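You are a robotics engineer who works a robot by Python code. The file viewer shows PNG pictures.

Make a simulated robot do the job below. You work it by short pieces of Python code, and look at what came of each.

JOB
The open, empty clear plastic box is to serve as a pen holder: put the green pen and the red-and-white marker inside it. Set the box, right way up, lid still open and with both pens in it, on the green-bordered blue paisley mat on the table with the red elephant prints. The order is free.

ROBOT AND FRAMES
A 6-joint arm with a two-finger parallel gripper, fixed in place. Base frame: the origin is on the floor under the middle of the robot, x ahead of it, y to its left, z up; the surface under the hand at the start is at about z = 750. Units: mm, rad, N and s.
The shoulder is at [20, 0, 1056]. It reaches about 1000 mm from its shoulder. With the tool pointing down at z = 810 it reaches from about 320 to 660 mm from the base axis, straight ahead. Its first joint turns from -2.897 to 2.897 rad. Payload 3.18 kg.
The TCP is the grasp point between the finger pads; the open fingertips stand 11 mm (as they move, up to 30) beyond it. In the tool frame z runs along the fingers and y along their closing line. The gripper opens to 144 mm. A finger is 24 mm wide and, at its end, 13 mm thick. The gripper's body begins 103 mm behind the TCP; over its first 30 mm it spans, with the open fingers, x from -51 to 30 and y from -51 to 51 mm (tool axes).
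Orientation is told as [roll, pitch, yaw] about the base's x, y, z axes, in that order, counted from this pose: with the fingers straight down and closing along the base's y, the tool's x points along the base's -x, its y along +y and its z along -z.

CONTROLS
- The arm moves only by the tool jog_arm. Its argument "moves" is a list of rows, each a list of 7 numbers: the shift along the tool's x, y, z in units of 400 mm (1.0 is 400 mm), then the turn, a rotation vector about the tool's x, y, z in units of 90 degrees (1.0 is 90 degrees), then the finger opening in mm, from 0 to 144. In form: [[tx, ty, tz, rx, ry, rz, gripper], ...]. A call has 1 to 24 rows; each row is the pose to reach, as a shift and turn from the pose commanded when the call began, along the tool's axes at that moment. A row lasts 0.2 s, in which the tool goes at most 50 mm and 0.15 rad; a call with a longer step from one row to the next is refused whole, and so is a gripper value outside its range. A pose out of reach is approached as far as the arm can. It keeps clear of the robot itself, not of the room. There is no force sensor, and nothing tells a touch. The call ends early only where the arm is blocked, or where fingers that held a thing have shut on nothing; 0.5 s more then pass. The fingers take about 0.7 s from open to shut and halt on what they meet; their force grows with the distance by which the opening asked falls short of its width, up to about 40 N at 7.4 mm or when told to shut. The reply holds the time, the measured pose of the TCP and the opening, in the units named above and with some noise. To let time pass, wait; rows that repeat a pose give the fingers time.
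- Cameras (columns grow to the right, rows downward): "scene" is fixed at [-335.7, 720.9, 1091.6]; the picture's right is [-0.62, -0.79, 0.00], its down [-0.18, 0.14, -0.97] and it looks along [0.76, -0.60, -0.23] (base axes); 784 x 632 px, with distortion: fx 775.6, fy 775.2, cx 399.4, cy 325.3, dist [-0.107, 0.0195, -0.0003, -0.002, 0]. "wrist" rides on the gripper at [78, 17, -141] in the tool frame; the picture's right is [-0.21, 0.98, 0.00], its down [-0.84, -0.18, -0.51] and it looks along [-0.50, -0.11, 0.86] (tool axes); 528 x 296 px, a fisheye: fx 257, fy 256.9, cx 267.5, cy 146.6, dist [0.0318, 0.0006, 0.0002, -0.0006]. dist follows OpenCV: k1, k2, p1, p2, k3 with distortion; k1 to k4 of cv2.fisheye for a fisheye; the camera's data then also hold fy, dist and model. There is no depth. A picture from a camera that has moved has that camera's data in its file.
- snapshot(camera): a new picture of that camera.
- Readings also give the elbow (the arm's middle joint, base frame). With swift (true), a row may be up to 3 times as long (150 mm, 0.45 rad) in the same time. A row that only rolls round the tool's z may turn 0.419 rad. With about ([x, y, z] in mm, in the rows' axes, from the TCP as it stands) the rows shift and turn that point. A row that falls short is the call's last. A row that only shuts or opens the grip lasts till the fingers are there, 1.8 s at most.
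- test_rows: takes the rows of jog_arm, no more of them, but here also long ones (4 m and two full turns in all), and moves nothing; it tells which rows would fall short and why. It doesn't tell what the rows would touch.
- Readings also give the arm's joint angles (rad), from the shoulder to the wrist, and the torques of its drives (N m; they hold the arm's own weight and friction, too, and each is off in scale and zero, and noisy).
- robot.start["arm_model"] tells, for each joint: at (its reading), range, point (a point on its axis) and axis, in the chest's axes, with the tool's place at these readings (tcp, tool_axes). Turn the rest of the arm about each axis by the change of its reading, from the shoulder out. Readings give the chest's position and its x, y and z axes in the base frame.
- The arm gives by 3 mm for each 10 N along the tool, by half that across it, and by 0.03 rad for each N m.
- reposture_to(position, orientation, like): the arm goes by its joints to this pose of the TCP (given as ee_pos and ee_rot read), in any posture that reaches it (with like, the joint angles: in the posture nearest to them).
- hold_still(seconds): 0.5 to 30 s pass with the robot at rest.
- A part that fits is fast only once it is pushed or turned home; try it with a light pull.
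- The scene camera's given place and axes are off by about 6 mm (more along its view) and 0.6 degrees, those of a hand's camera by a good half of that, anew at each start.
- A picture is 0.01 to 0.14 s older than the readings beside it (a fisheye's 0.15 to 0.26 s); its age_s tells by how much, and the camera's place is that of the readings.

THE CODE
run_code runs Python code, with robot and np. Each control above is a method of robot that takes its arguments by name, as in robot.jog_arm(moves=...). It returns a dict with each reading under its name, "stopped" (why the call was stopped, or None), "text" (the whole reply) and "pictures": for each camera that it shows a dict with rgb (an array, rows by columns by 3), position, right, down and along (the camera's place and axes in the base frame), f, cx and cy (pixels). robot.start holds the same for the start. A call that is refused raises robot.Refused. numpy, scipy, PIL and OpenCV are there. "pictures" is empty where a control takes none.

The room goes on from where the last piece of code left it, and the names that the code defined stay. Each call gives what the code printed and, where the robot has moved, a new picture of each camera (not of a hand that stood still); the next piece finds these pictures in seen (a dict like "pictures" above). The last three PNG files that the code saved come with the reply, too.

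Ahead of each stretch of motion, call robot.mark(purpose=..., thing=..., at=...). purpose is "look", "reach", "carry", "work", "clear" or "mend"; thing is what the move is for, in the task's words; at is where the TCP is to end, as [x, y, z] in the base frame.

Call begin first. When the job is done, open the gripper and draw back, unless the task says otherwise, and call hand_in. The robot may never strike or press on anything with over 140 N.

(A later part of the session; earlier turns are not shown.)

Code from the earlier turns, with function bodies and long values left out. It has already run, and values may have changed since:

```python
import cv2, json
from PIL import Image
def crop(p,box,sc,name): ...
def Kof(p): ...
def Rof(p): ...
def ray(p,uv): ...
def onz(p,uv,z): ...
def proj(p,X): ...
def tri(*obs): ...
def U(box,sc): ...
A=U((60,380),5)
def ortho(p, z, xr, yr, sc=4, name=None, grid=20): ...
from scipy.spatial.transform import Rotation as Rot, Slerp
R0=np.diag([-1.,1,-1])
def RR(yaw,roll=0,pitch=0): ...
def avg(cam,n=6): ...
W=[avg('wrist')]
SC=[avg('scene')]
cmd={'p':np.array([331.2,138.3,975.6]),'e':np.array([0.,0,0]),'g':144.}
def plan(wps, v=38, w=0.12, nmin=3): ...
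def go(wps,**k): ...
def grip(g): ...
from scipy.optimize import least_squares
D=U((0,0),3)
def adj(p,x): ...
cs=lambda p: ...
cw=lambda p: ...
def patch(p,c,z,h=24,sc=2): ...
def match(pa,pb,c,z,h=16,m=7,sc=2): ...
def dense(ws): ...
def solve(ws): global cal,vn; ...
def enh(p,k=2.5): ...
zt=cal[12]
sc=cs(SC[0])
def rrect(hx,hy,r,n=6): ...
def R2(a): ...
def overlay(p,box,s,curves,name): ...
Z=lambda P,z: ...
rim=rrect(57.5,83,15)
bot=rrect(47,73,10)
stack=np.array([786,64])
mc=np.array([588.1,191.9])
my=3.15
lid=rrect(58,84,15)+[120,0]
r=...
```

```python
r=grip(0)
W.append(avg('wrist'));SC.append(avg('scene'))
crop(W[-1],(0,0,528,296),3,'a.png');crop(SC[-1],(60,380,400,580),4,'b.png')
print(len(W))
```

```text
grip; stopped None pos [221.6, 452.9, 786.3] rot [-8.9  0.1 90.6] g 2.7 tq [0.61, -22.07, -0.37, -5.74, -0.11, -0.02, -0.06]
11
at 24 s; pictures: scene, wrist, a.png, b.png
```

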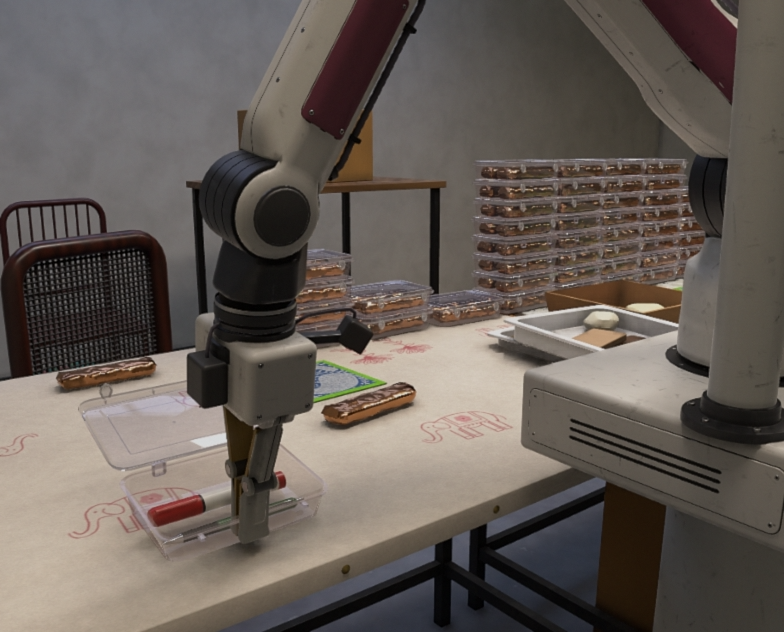

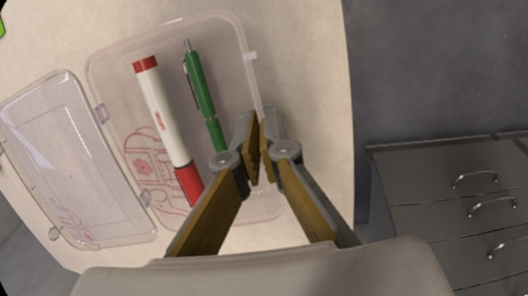

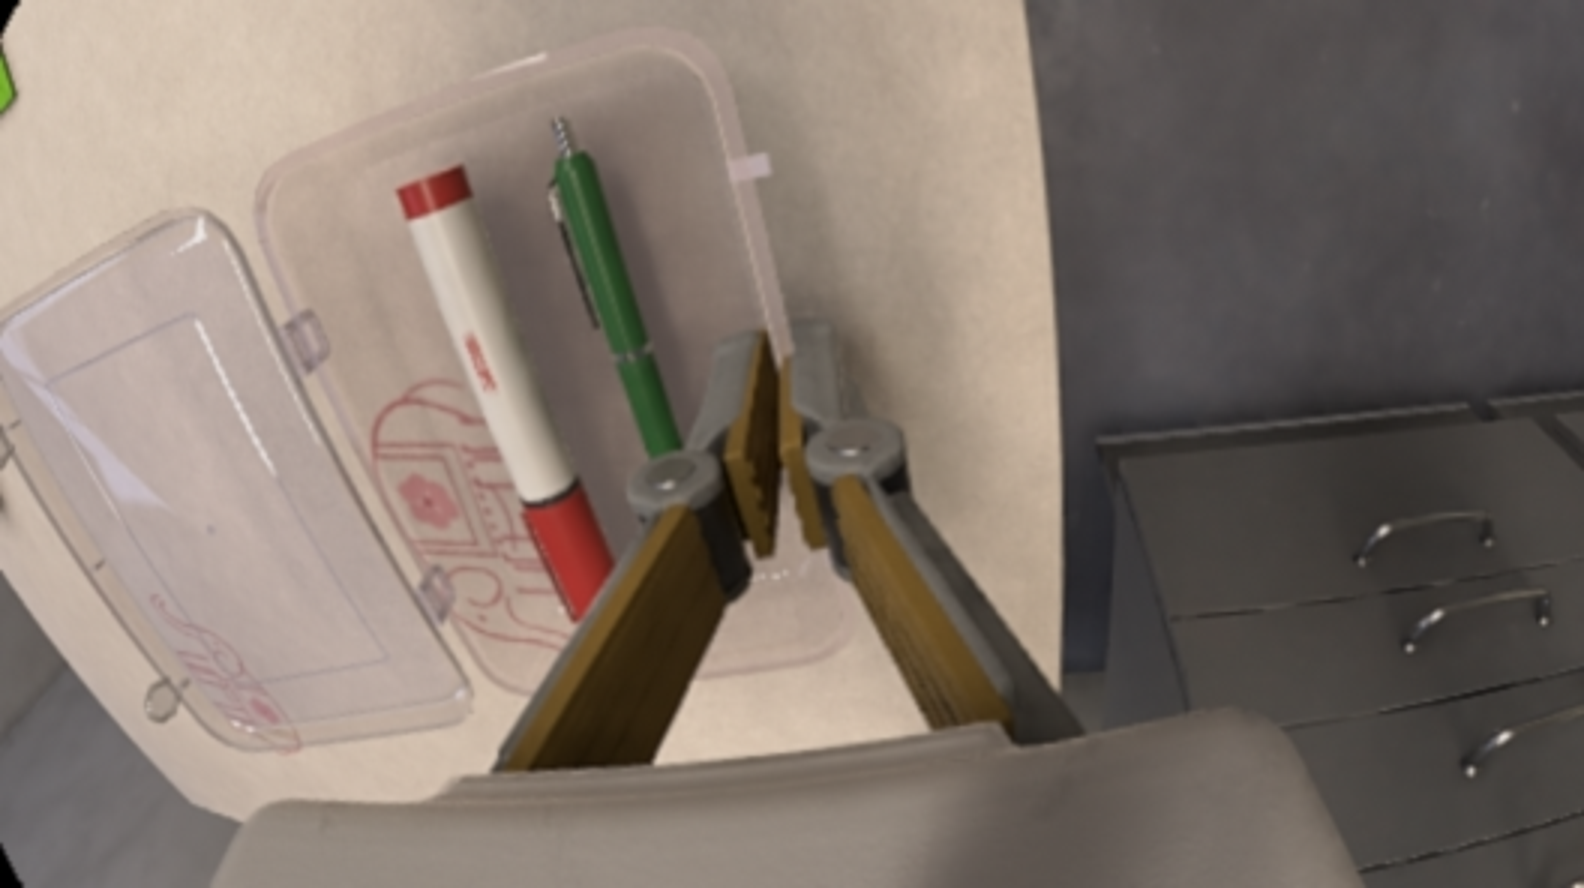

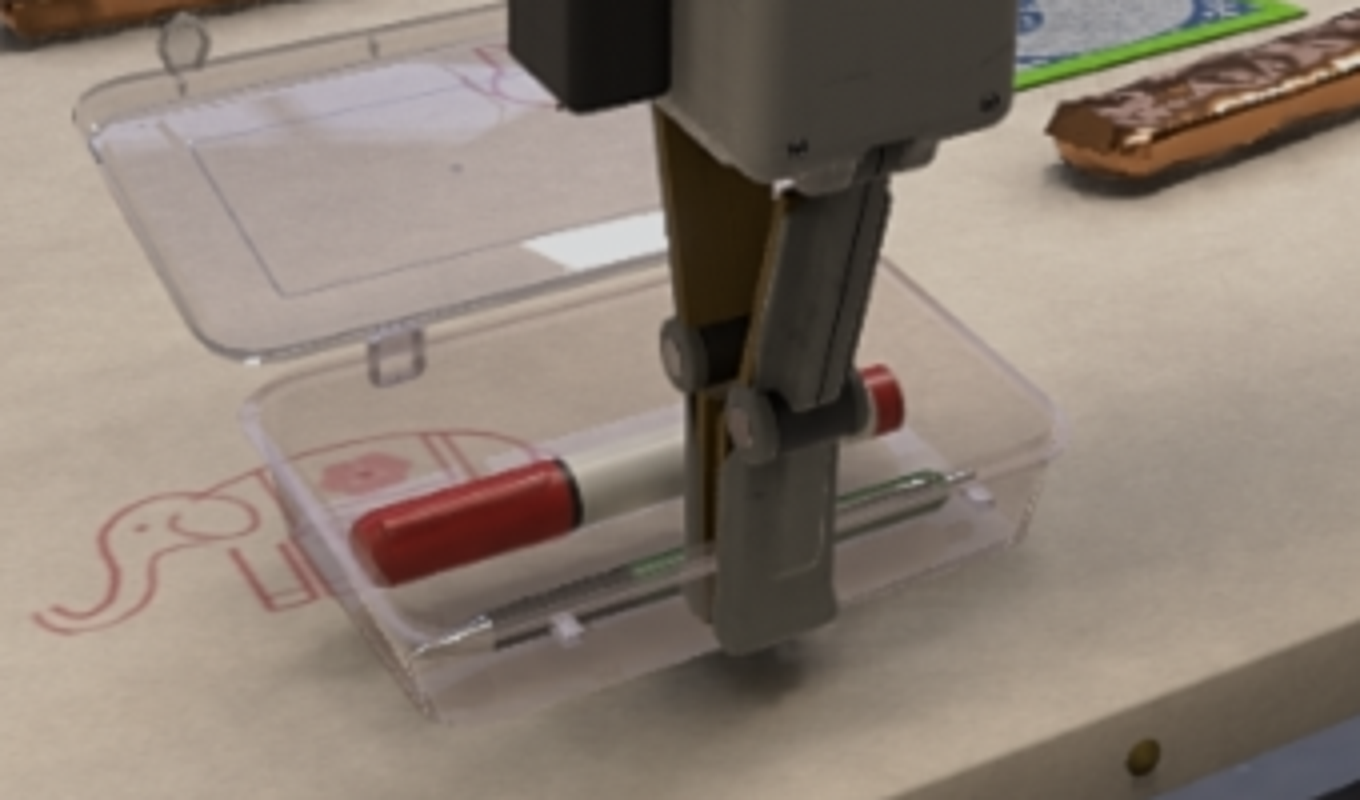

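```python
H=U((60,380),4)
w9,w10,s9,s10=W[9],W[10],SC[9],SC[10]
before={'latch1':(H(972,488),D(740,165)),'latch2':(H(563,621),D(834,558)),'h2':(H(393,415),D(456,550)),'tab2':(H(182,183),D(211,621)),'mid':(H(370,185),D(162,495)),'h1':(A(870,415),D(339,310))}
M={k:tri((cs(s9),a),(cw(w9),b))[0] for k,(a,b) in before.items()};print(M)
bc=np.array([277.3,452.5,zt]);Rb0=Rot.from_euler('z',.7,degrees=True).as_matrix()
ML={k:Rb0.T@(v-bc) for k,v in M.items()}
def boxfit(ob,x0):
    def res(x):
        R=Rot.from_euler('xyz',x[3:],degrees=True).as_matrix()
        return np.concatenate([proj(p,x[:3]+R@ML[k])[0]-uv for k,p,uv in ob])
    s=least_squares(res,x0);print('box',s.x,'res',s.fun.round(1));return s.x
a,b=cs(s10),cw(w10)
x=boxfit([('latch1',a,H(979,495)),('latch2',a,H(569,629)),('h2',a,H(397,357)),('tab2',a,H(184,42)),('mid',a,H(374,46)),
('latch1',b,D(755,166)),('h1',b,D(305,341)),('h2',b,D(436,594)),('tab2',b,D(161,702)),('mid',b,D(100,564))],np.r_[bc,0,0,0])
def inhand(x,p,e):
    Rt=RR(*e);return Rt.T@(x[:3]-p),Rt.T@Rot.from_euler('xyz',x[3:],degrees=True).as_matrix()
def tcpfor(h,c,yaw):
    Rt=Rot.from_euler('z',yaw,degrees=True).as_matrix()@h[1].T;e=Rot.from_matrix(Rt@R0).as_euler('xyz',degrees=True)
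    return np.array(c)-Rt@h[0],np.array([e[2],e[0],e[1]])
h=inhand(x,np.array([221.7,452.9,786.6]),(90.6,-8.9,.1))
print(tcpfor(h,bc,.7),tcpfor(h,[587.7,199.9,zt+3],20))
wpc=[(*tcpfor(h,c,y),0) for c,y in[([279,451,zt+32],1.5),([400,365,zt+68],12),([555,232,zt+58],20),([587.7,201,zt+25],20)]]
print(wpc);rows=plan(wpc,v=30)[0];print(len(rows),robot.test_rows(moves=rows)['text'])
```

```text
{'latch1': array([221.7, 400.3, 774.5]), 'latch2': array([219.9, 501.2, 774.8]), 'h2': array([336.1, 493. , 775.7]), 'tab2': array([451.9, 504.6, 802.3]), 'mid': array([449.7, 454.6, 791.5]), 'h1': array([337.7, 412.2, 775.8])}
box [277.7 452.4 758.8  -0.5 -10.5   0.5] res [-0.2  0.2 -0.7  0.8 -0.8 -3.  -0.5  1.4 -0.5  1.2  0.8 -1.  -0.6 -0.5
  0.5 -0.2 -0.1 -0.1 -1.2  0.4]
(array([227.4, 452.5, 786.5]), array([90.8,  1.6, -0.4])) (array([540.6, 183.4, 789.5]), array([110.1,   1.6,  -0.4]))
[(array([229.1, 450.3, 818.5]), array([91.6,  1.6, -0.4]), 0), (array([351. , 355.3, 854.5]), array([102.1,   1.6,  -0.4]), 0), (array([507.9, 215.5, 844.5]), array([110.1,   1.6,  -0.4]), 0), (array([540.6, 184.5, 811.5]), array([110.1,   1.6,  -0.4]), 0)]
17 every row is in reach
at 24 s; pictures: scene, wrist
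```

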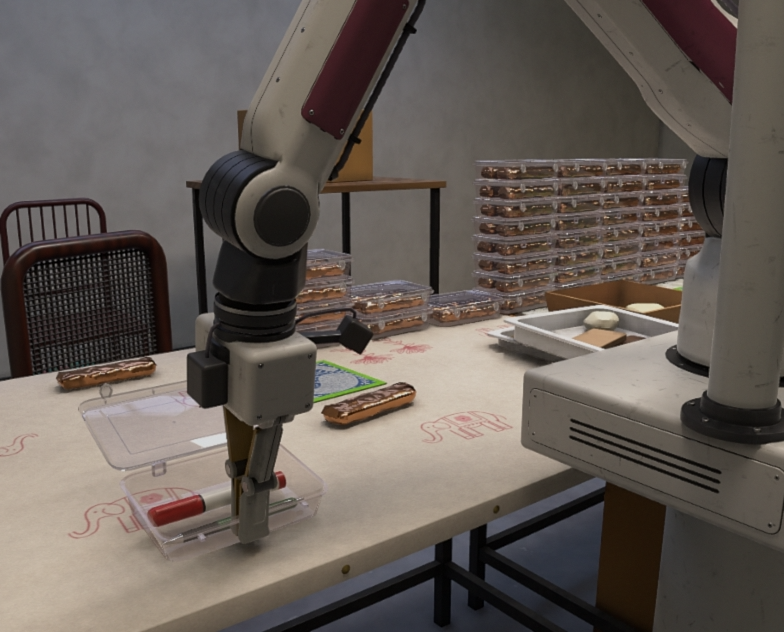

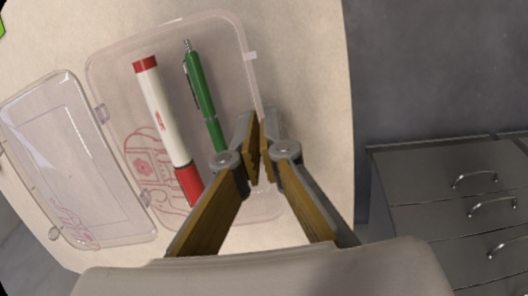

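```python
robot.mark(purpose="carry",thing="clear plastic box with both pens",at=[540.6,183.4,789.5])
wpc=[([228,450,822],(91.6,-3,0),0),([351,357,855],(102,1.2,-.2),0),([506,219,845],(110,1.2,-.2),0),([540.6,185,811],(110.1,1.2,-.2),0)]
r=go(wpc,v=28,w=.07)
W.append(avg('wrist'));SC.append(avg('scene'))
crop(W[-1],(0,0,528,296),3,'a.png');crop(SC[-1],(150,280,410,440),5,'b.png')
```

```text
18 rows; stopped None pos [541.9, 185.1, 809.4] rot [  1.3  -0.1 110.2] g 2.7 tq [0.48, -24.58, -0.32, -6.81, 0.08, 0.06, -0.03]
at 28 s; pictures: scene, wrist, a.png, b.png
```

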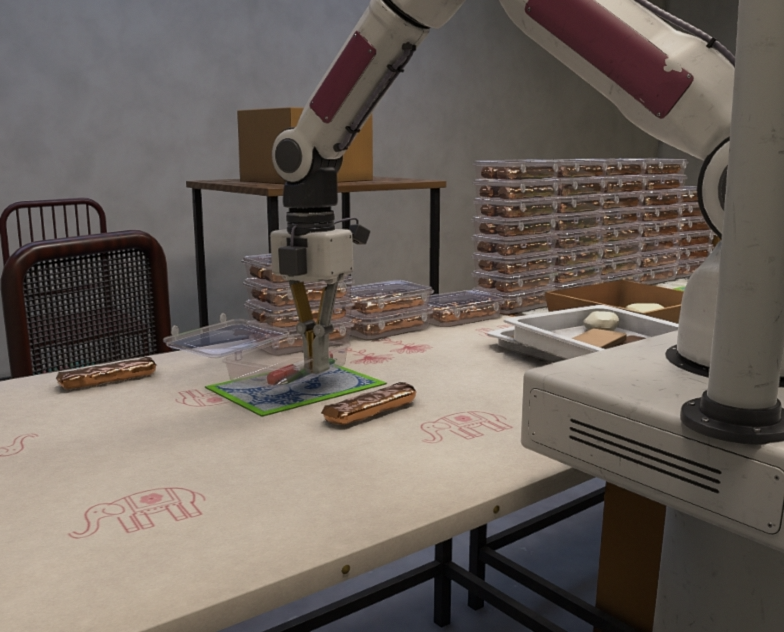

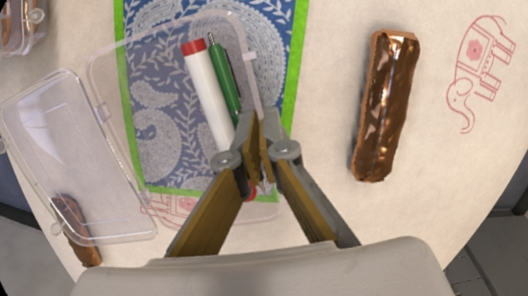

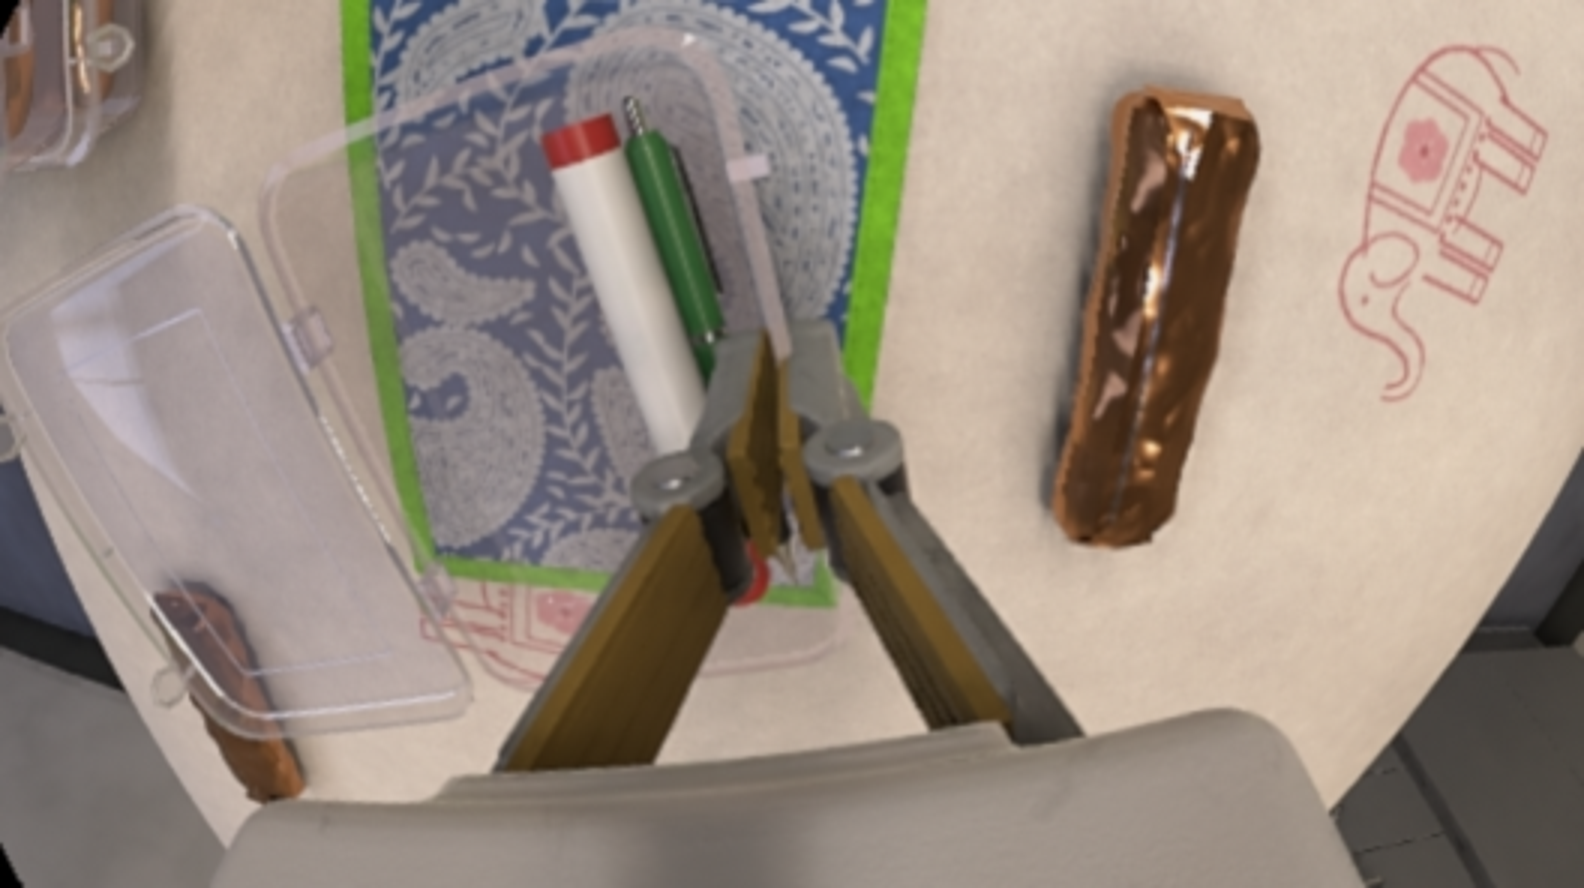

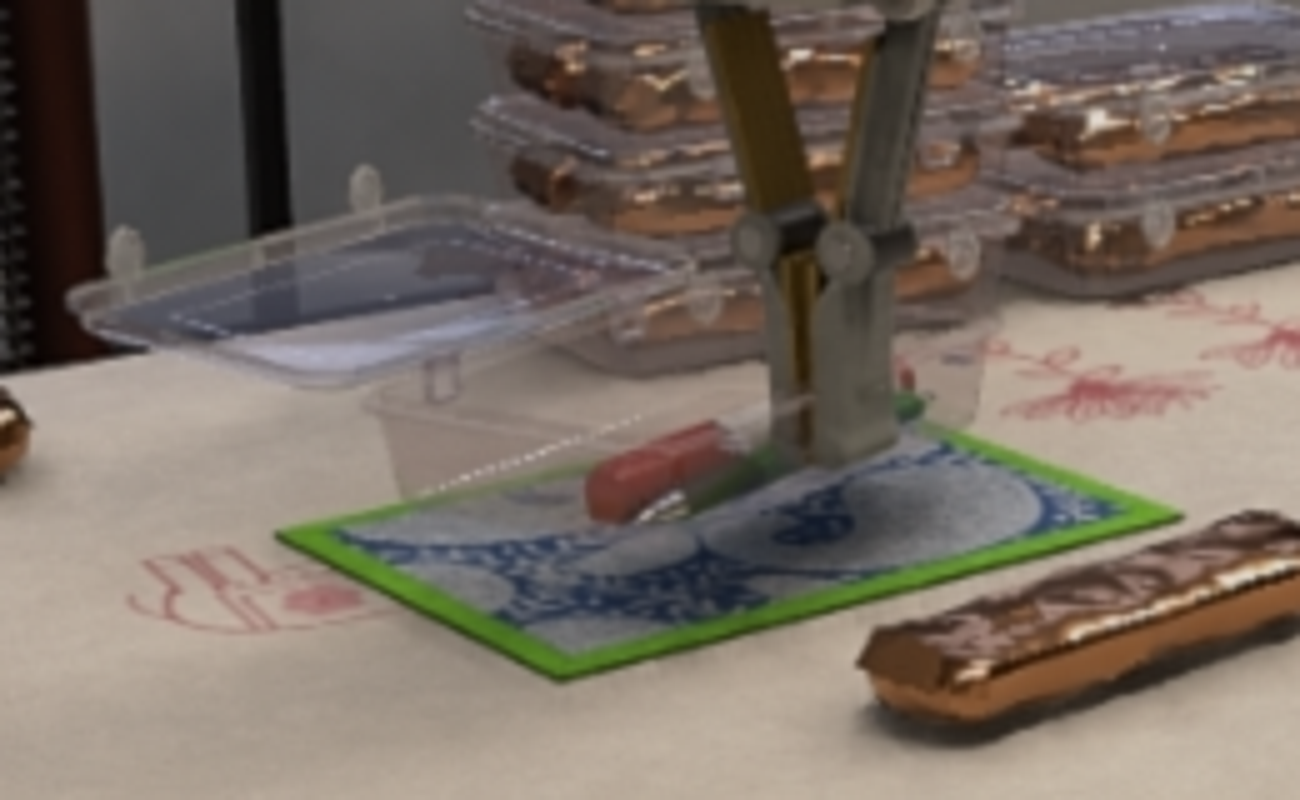

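```python
I=U((150,280),5);a,b=cs(SC[-1]),cw(W[-1])
x=boxfit([('h2',a,I(443,378)),('tab2',a,I(124,251)),('latch1',a,I(957,357)),
('latch1',b,D(752,167)),('h1',b,D(309,338)),('h2',b,D(436,590)),('tab2',b,D(170,686)),('mid',b,D(108,553))],np.r_[588,201,772,0,0,20])
print('mat corners',onz(b,D(838,608),zt+3),onz(b,D(416,571),zt+3))
ortho(b,zt+31,(480,860),(80,380),3,'a.png')
ortho(b,zt+62,(480,860),(80,380),3,'b.png')
h2_=inhand(x,np.array(r['ee_pos']),np.degrees(r['ee_rot'])[[2,0,1]]);print(h[0],h2_[0],tcpfor(h2_,[587.7,199.9,zt+3],20))
```

```text
box [587.6 201.5 771.8   0.7   2.   20. ] res [ 0.3  0.   1.   0.6  1.4  0.3 -0.8  0.7 -0.2  0.   0.5 -0.  -0.6  0.5
  0.3 -0.1]
mat corners [506.  288.1 751.9] [661.2 295.2 751.9]
[  1.  -51.   36.2] [  0.4 -49.3  36.5] (array([540.7, 183.5, 787.8]), array([110.2,  -0.7,   0.6]))
at 28 s; pictures: a.png, b.png
```

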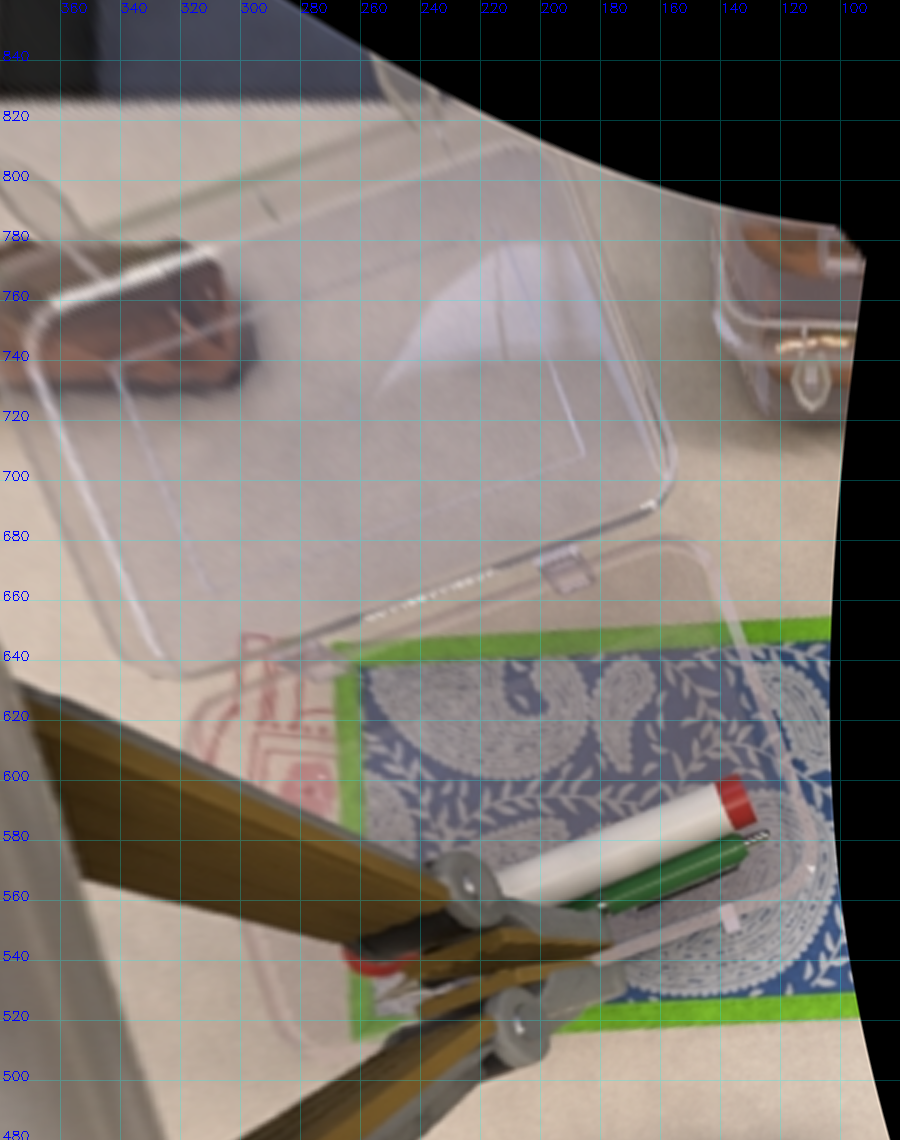

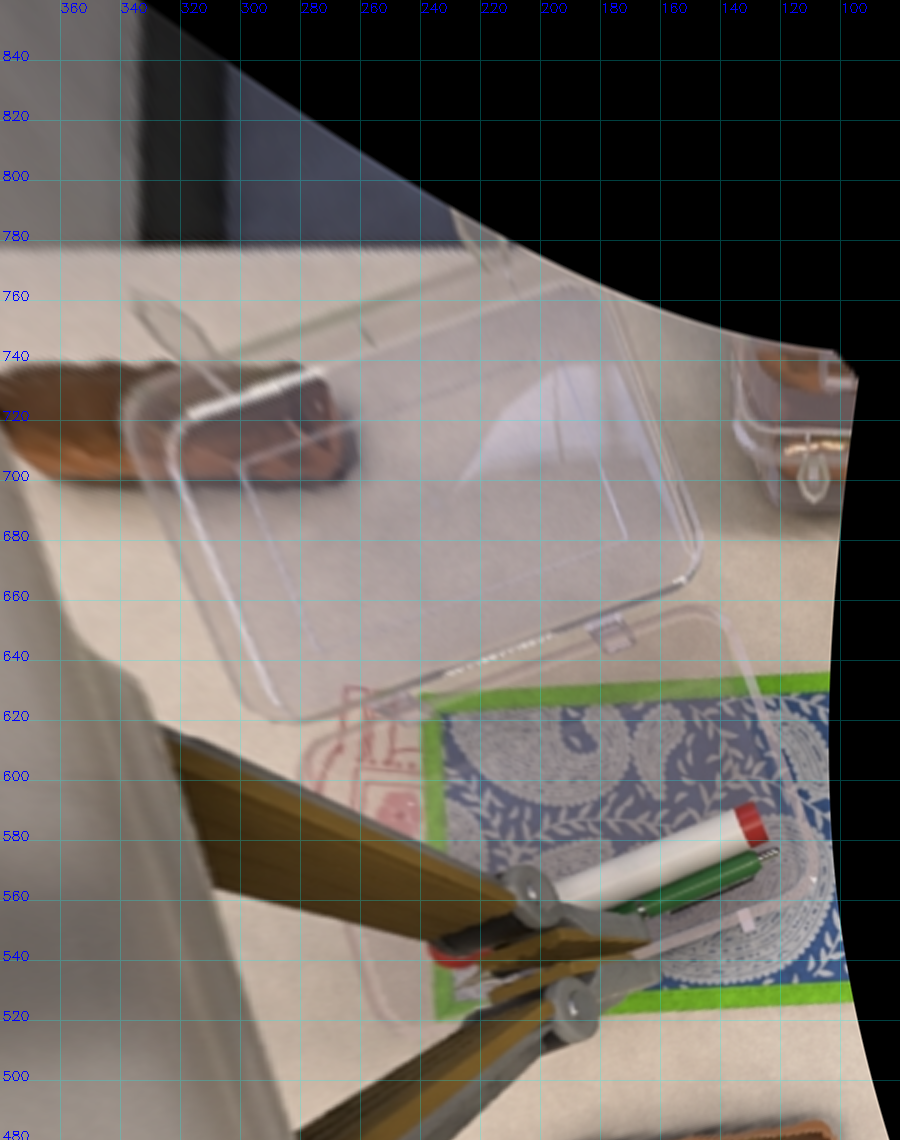

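```python
p,e=tcpfor(h2_,[587.5,196,zt+3],18);p[2]=789.9;p[0]-=.8;print(p,e)
robot.mark(purpose="carry",thing="clear plastic box with both pens",at=[float(v) for v in p])
r=go([(p,(108.1,-.1,.1),0)],v=9)
if r['stopped'] is None:
    robot.mark(purpose="clear",thing="clear plastic box",at=[float(v) for v in p])
    r=grip(13)
W.append(avg('wrist'));SC.append(avg('scene'))
crop(W[-1],(0,0,528,296),3,'a.png');crop(SC[-1],(150,280,410,440),5,'b.png')
```

```text
[539.2 181.2 789.9] [108.2  -0.7   0.6]
4 rows; stopped None pos [539.3, 180.3, 789.2] rot [ -0.2   0.2 108.2] g 2.7 tq [-0.34, -25.04, -0.59, -5.93, 0.05, -0.08, -0.05]
grip; stopped None pos [539.2, 180.4, 789.1] rot [ -0.2   0.1 108.2] g 12.8 tq [-0.1, -23.96, -0.41, -6.03, -0.05, -0.02, 0.03]
at 31 s; pictures: scene, wrist, a.png, b.png
```

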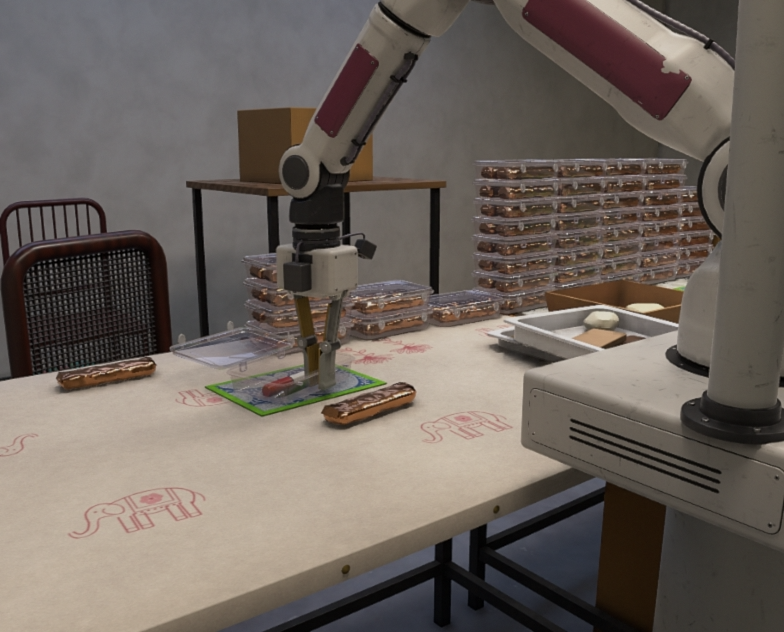

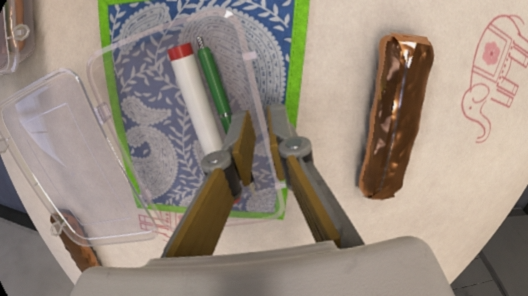

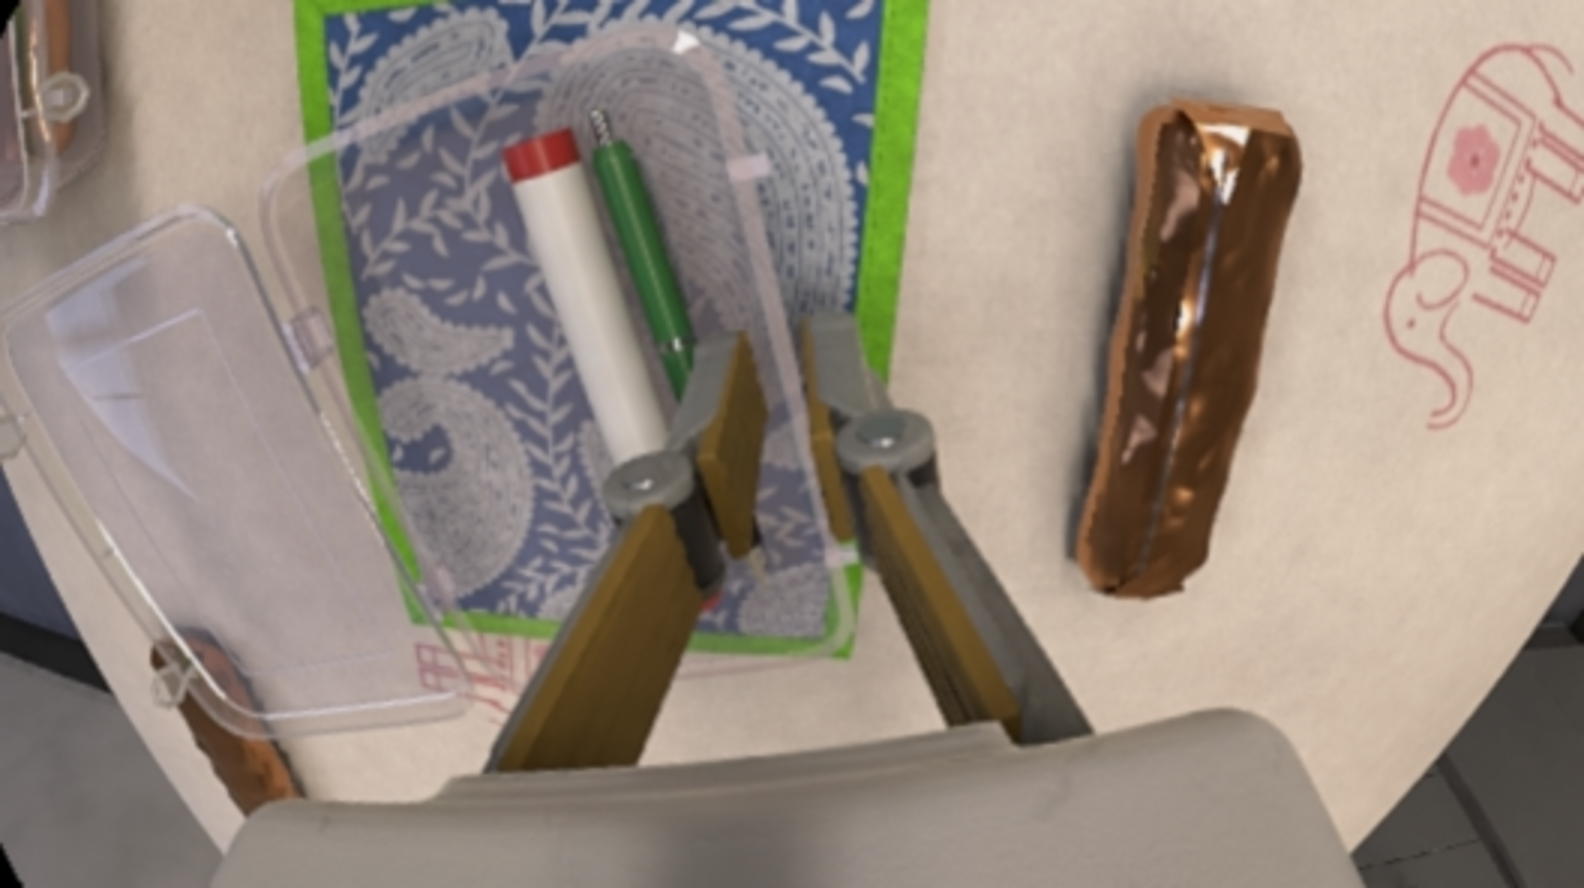

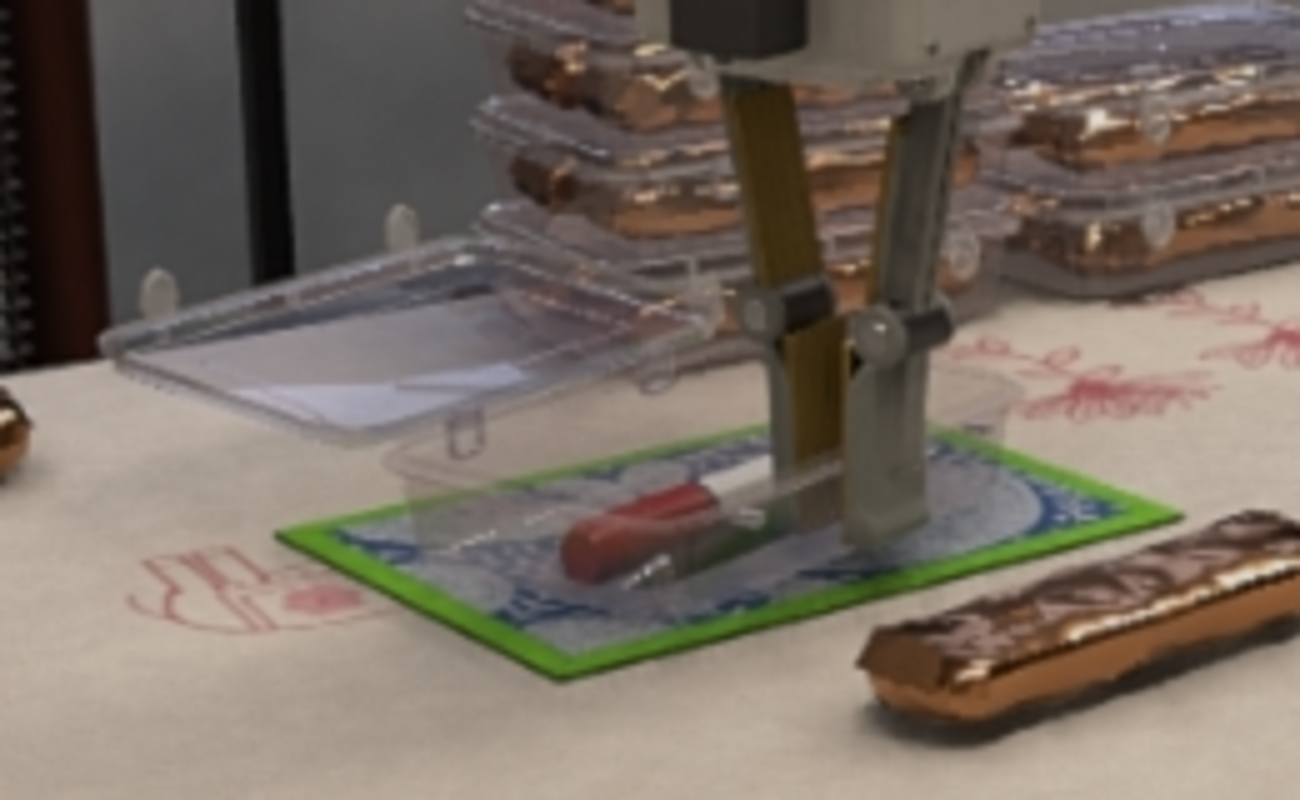

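```python
robot.mark(purpose="clear",thing="clear plastic box",at=[505,160,945])
p=cmd['p'].copy()
r=go([(p+[0,0,48],108.1,13),([505,160,945],108.1,144)],v=30)
W.append(avg('wrist'));SC.append(avg('scene'))
crop(W[-1],(0,0,528,296),3,'a.png');crop(SC[-1],(150,280,410,440),5,'b.png')
d=np.abs(SC[-1]['rgb'].astype(int)-SC[0]['rgb'].astype(int));Image.fromarray(np.clip(d*4,0,255).astype(np.uint8)).save('c.png')
```

```text
7 rows; stopped None pos [505.6, 159.9, 946.3] rot [ -0.1   0.1 108.2] g 143.8 tq [-0.1, -20.72, -0.36, -7.41, -0.14, 0.09, 0.05]
at 33 s; pictures: scene, wrist, a.png, b.png, c.png
```

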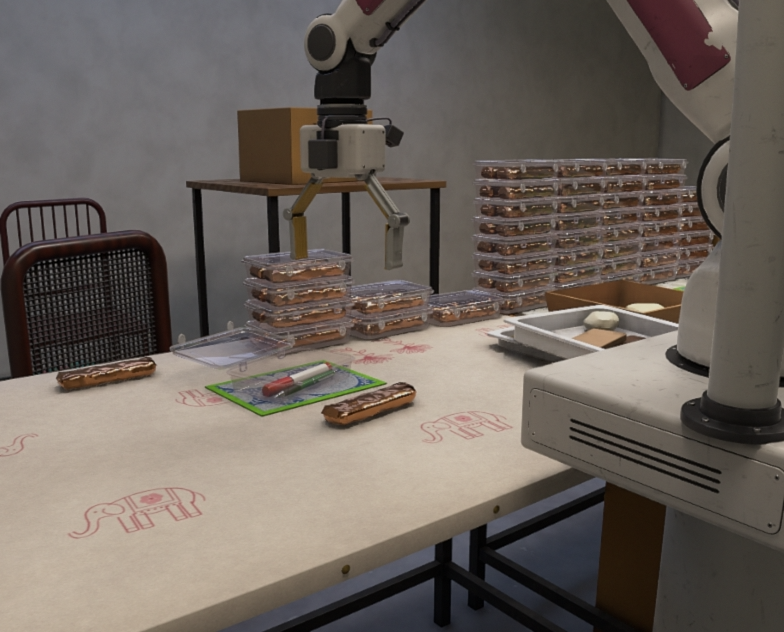

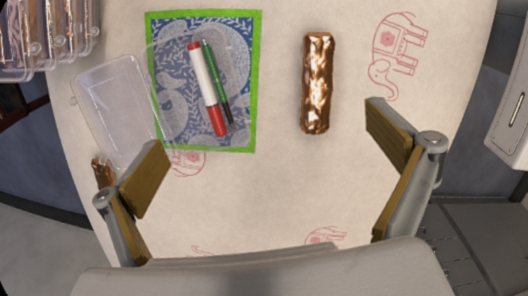

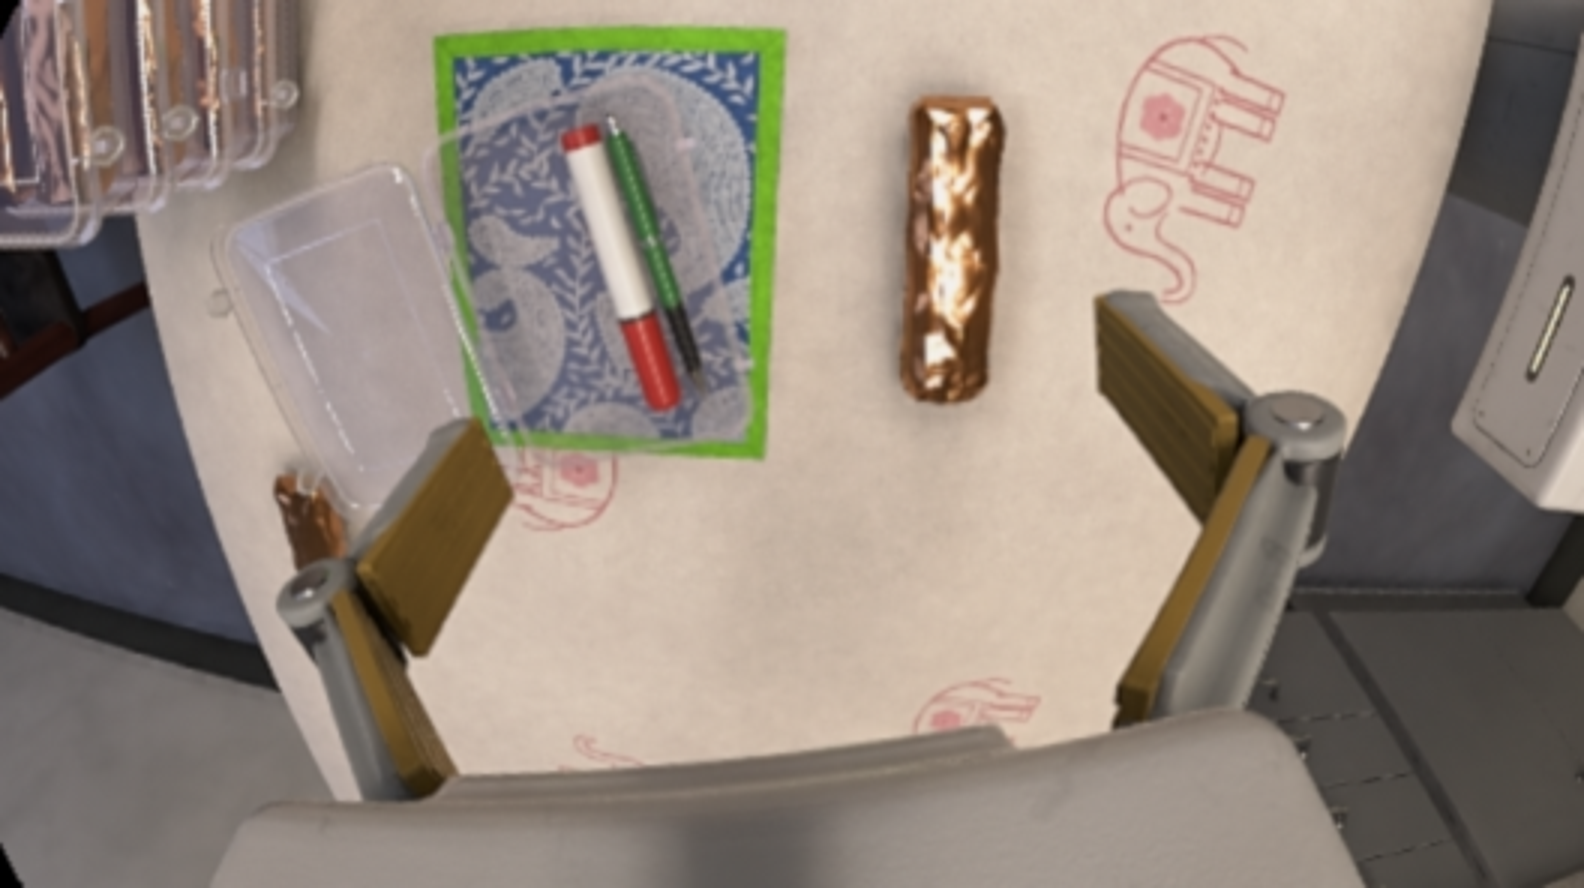

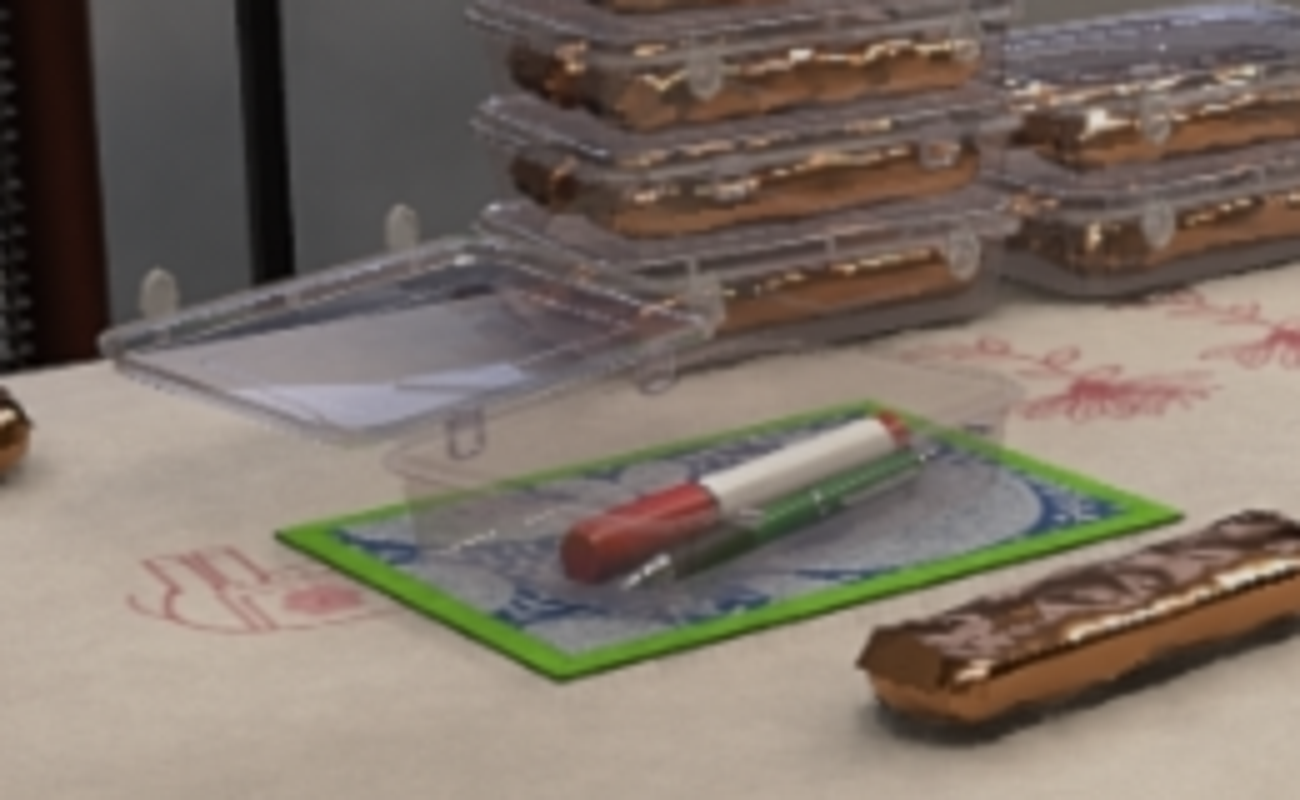

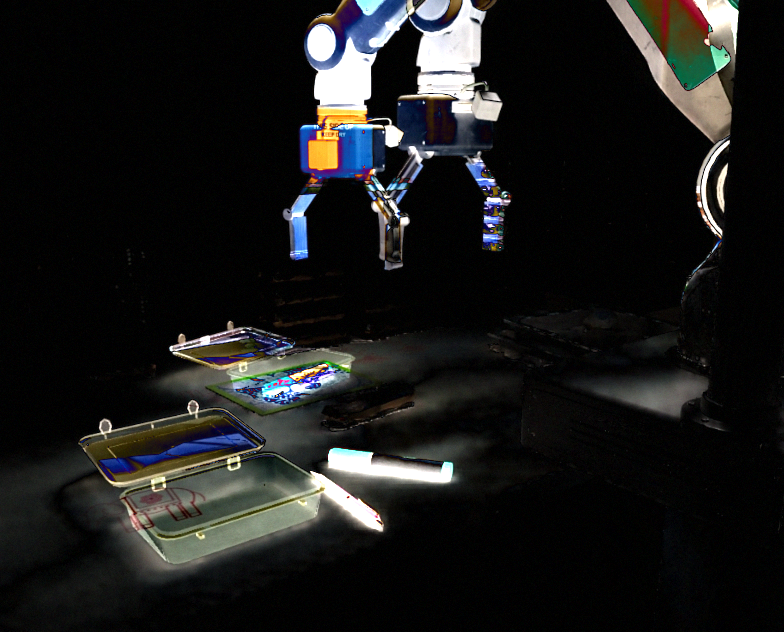

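Request:
hand_in()

```text
Handed in.
```

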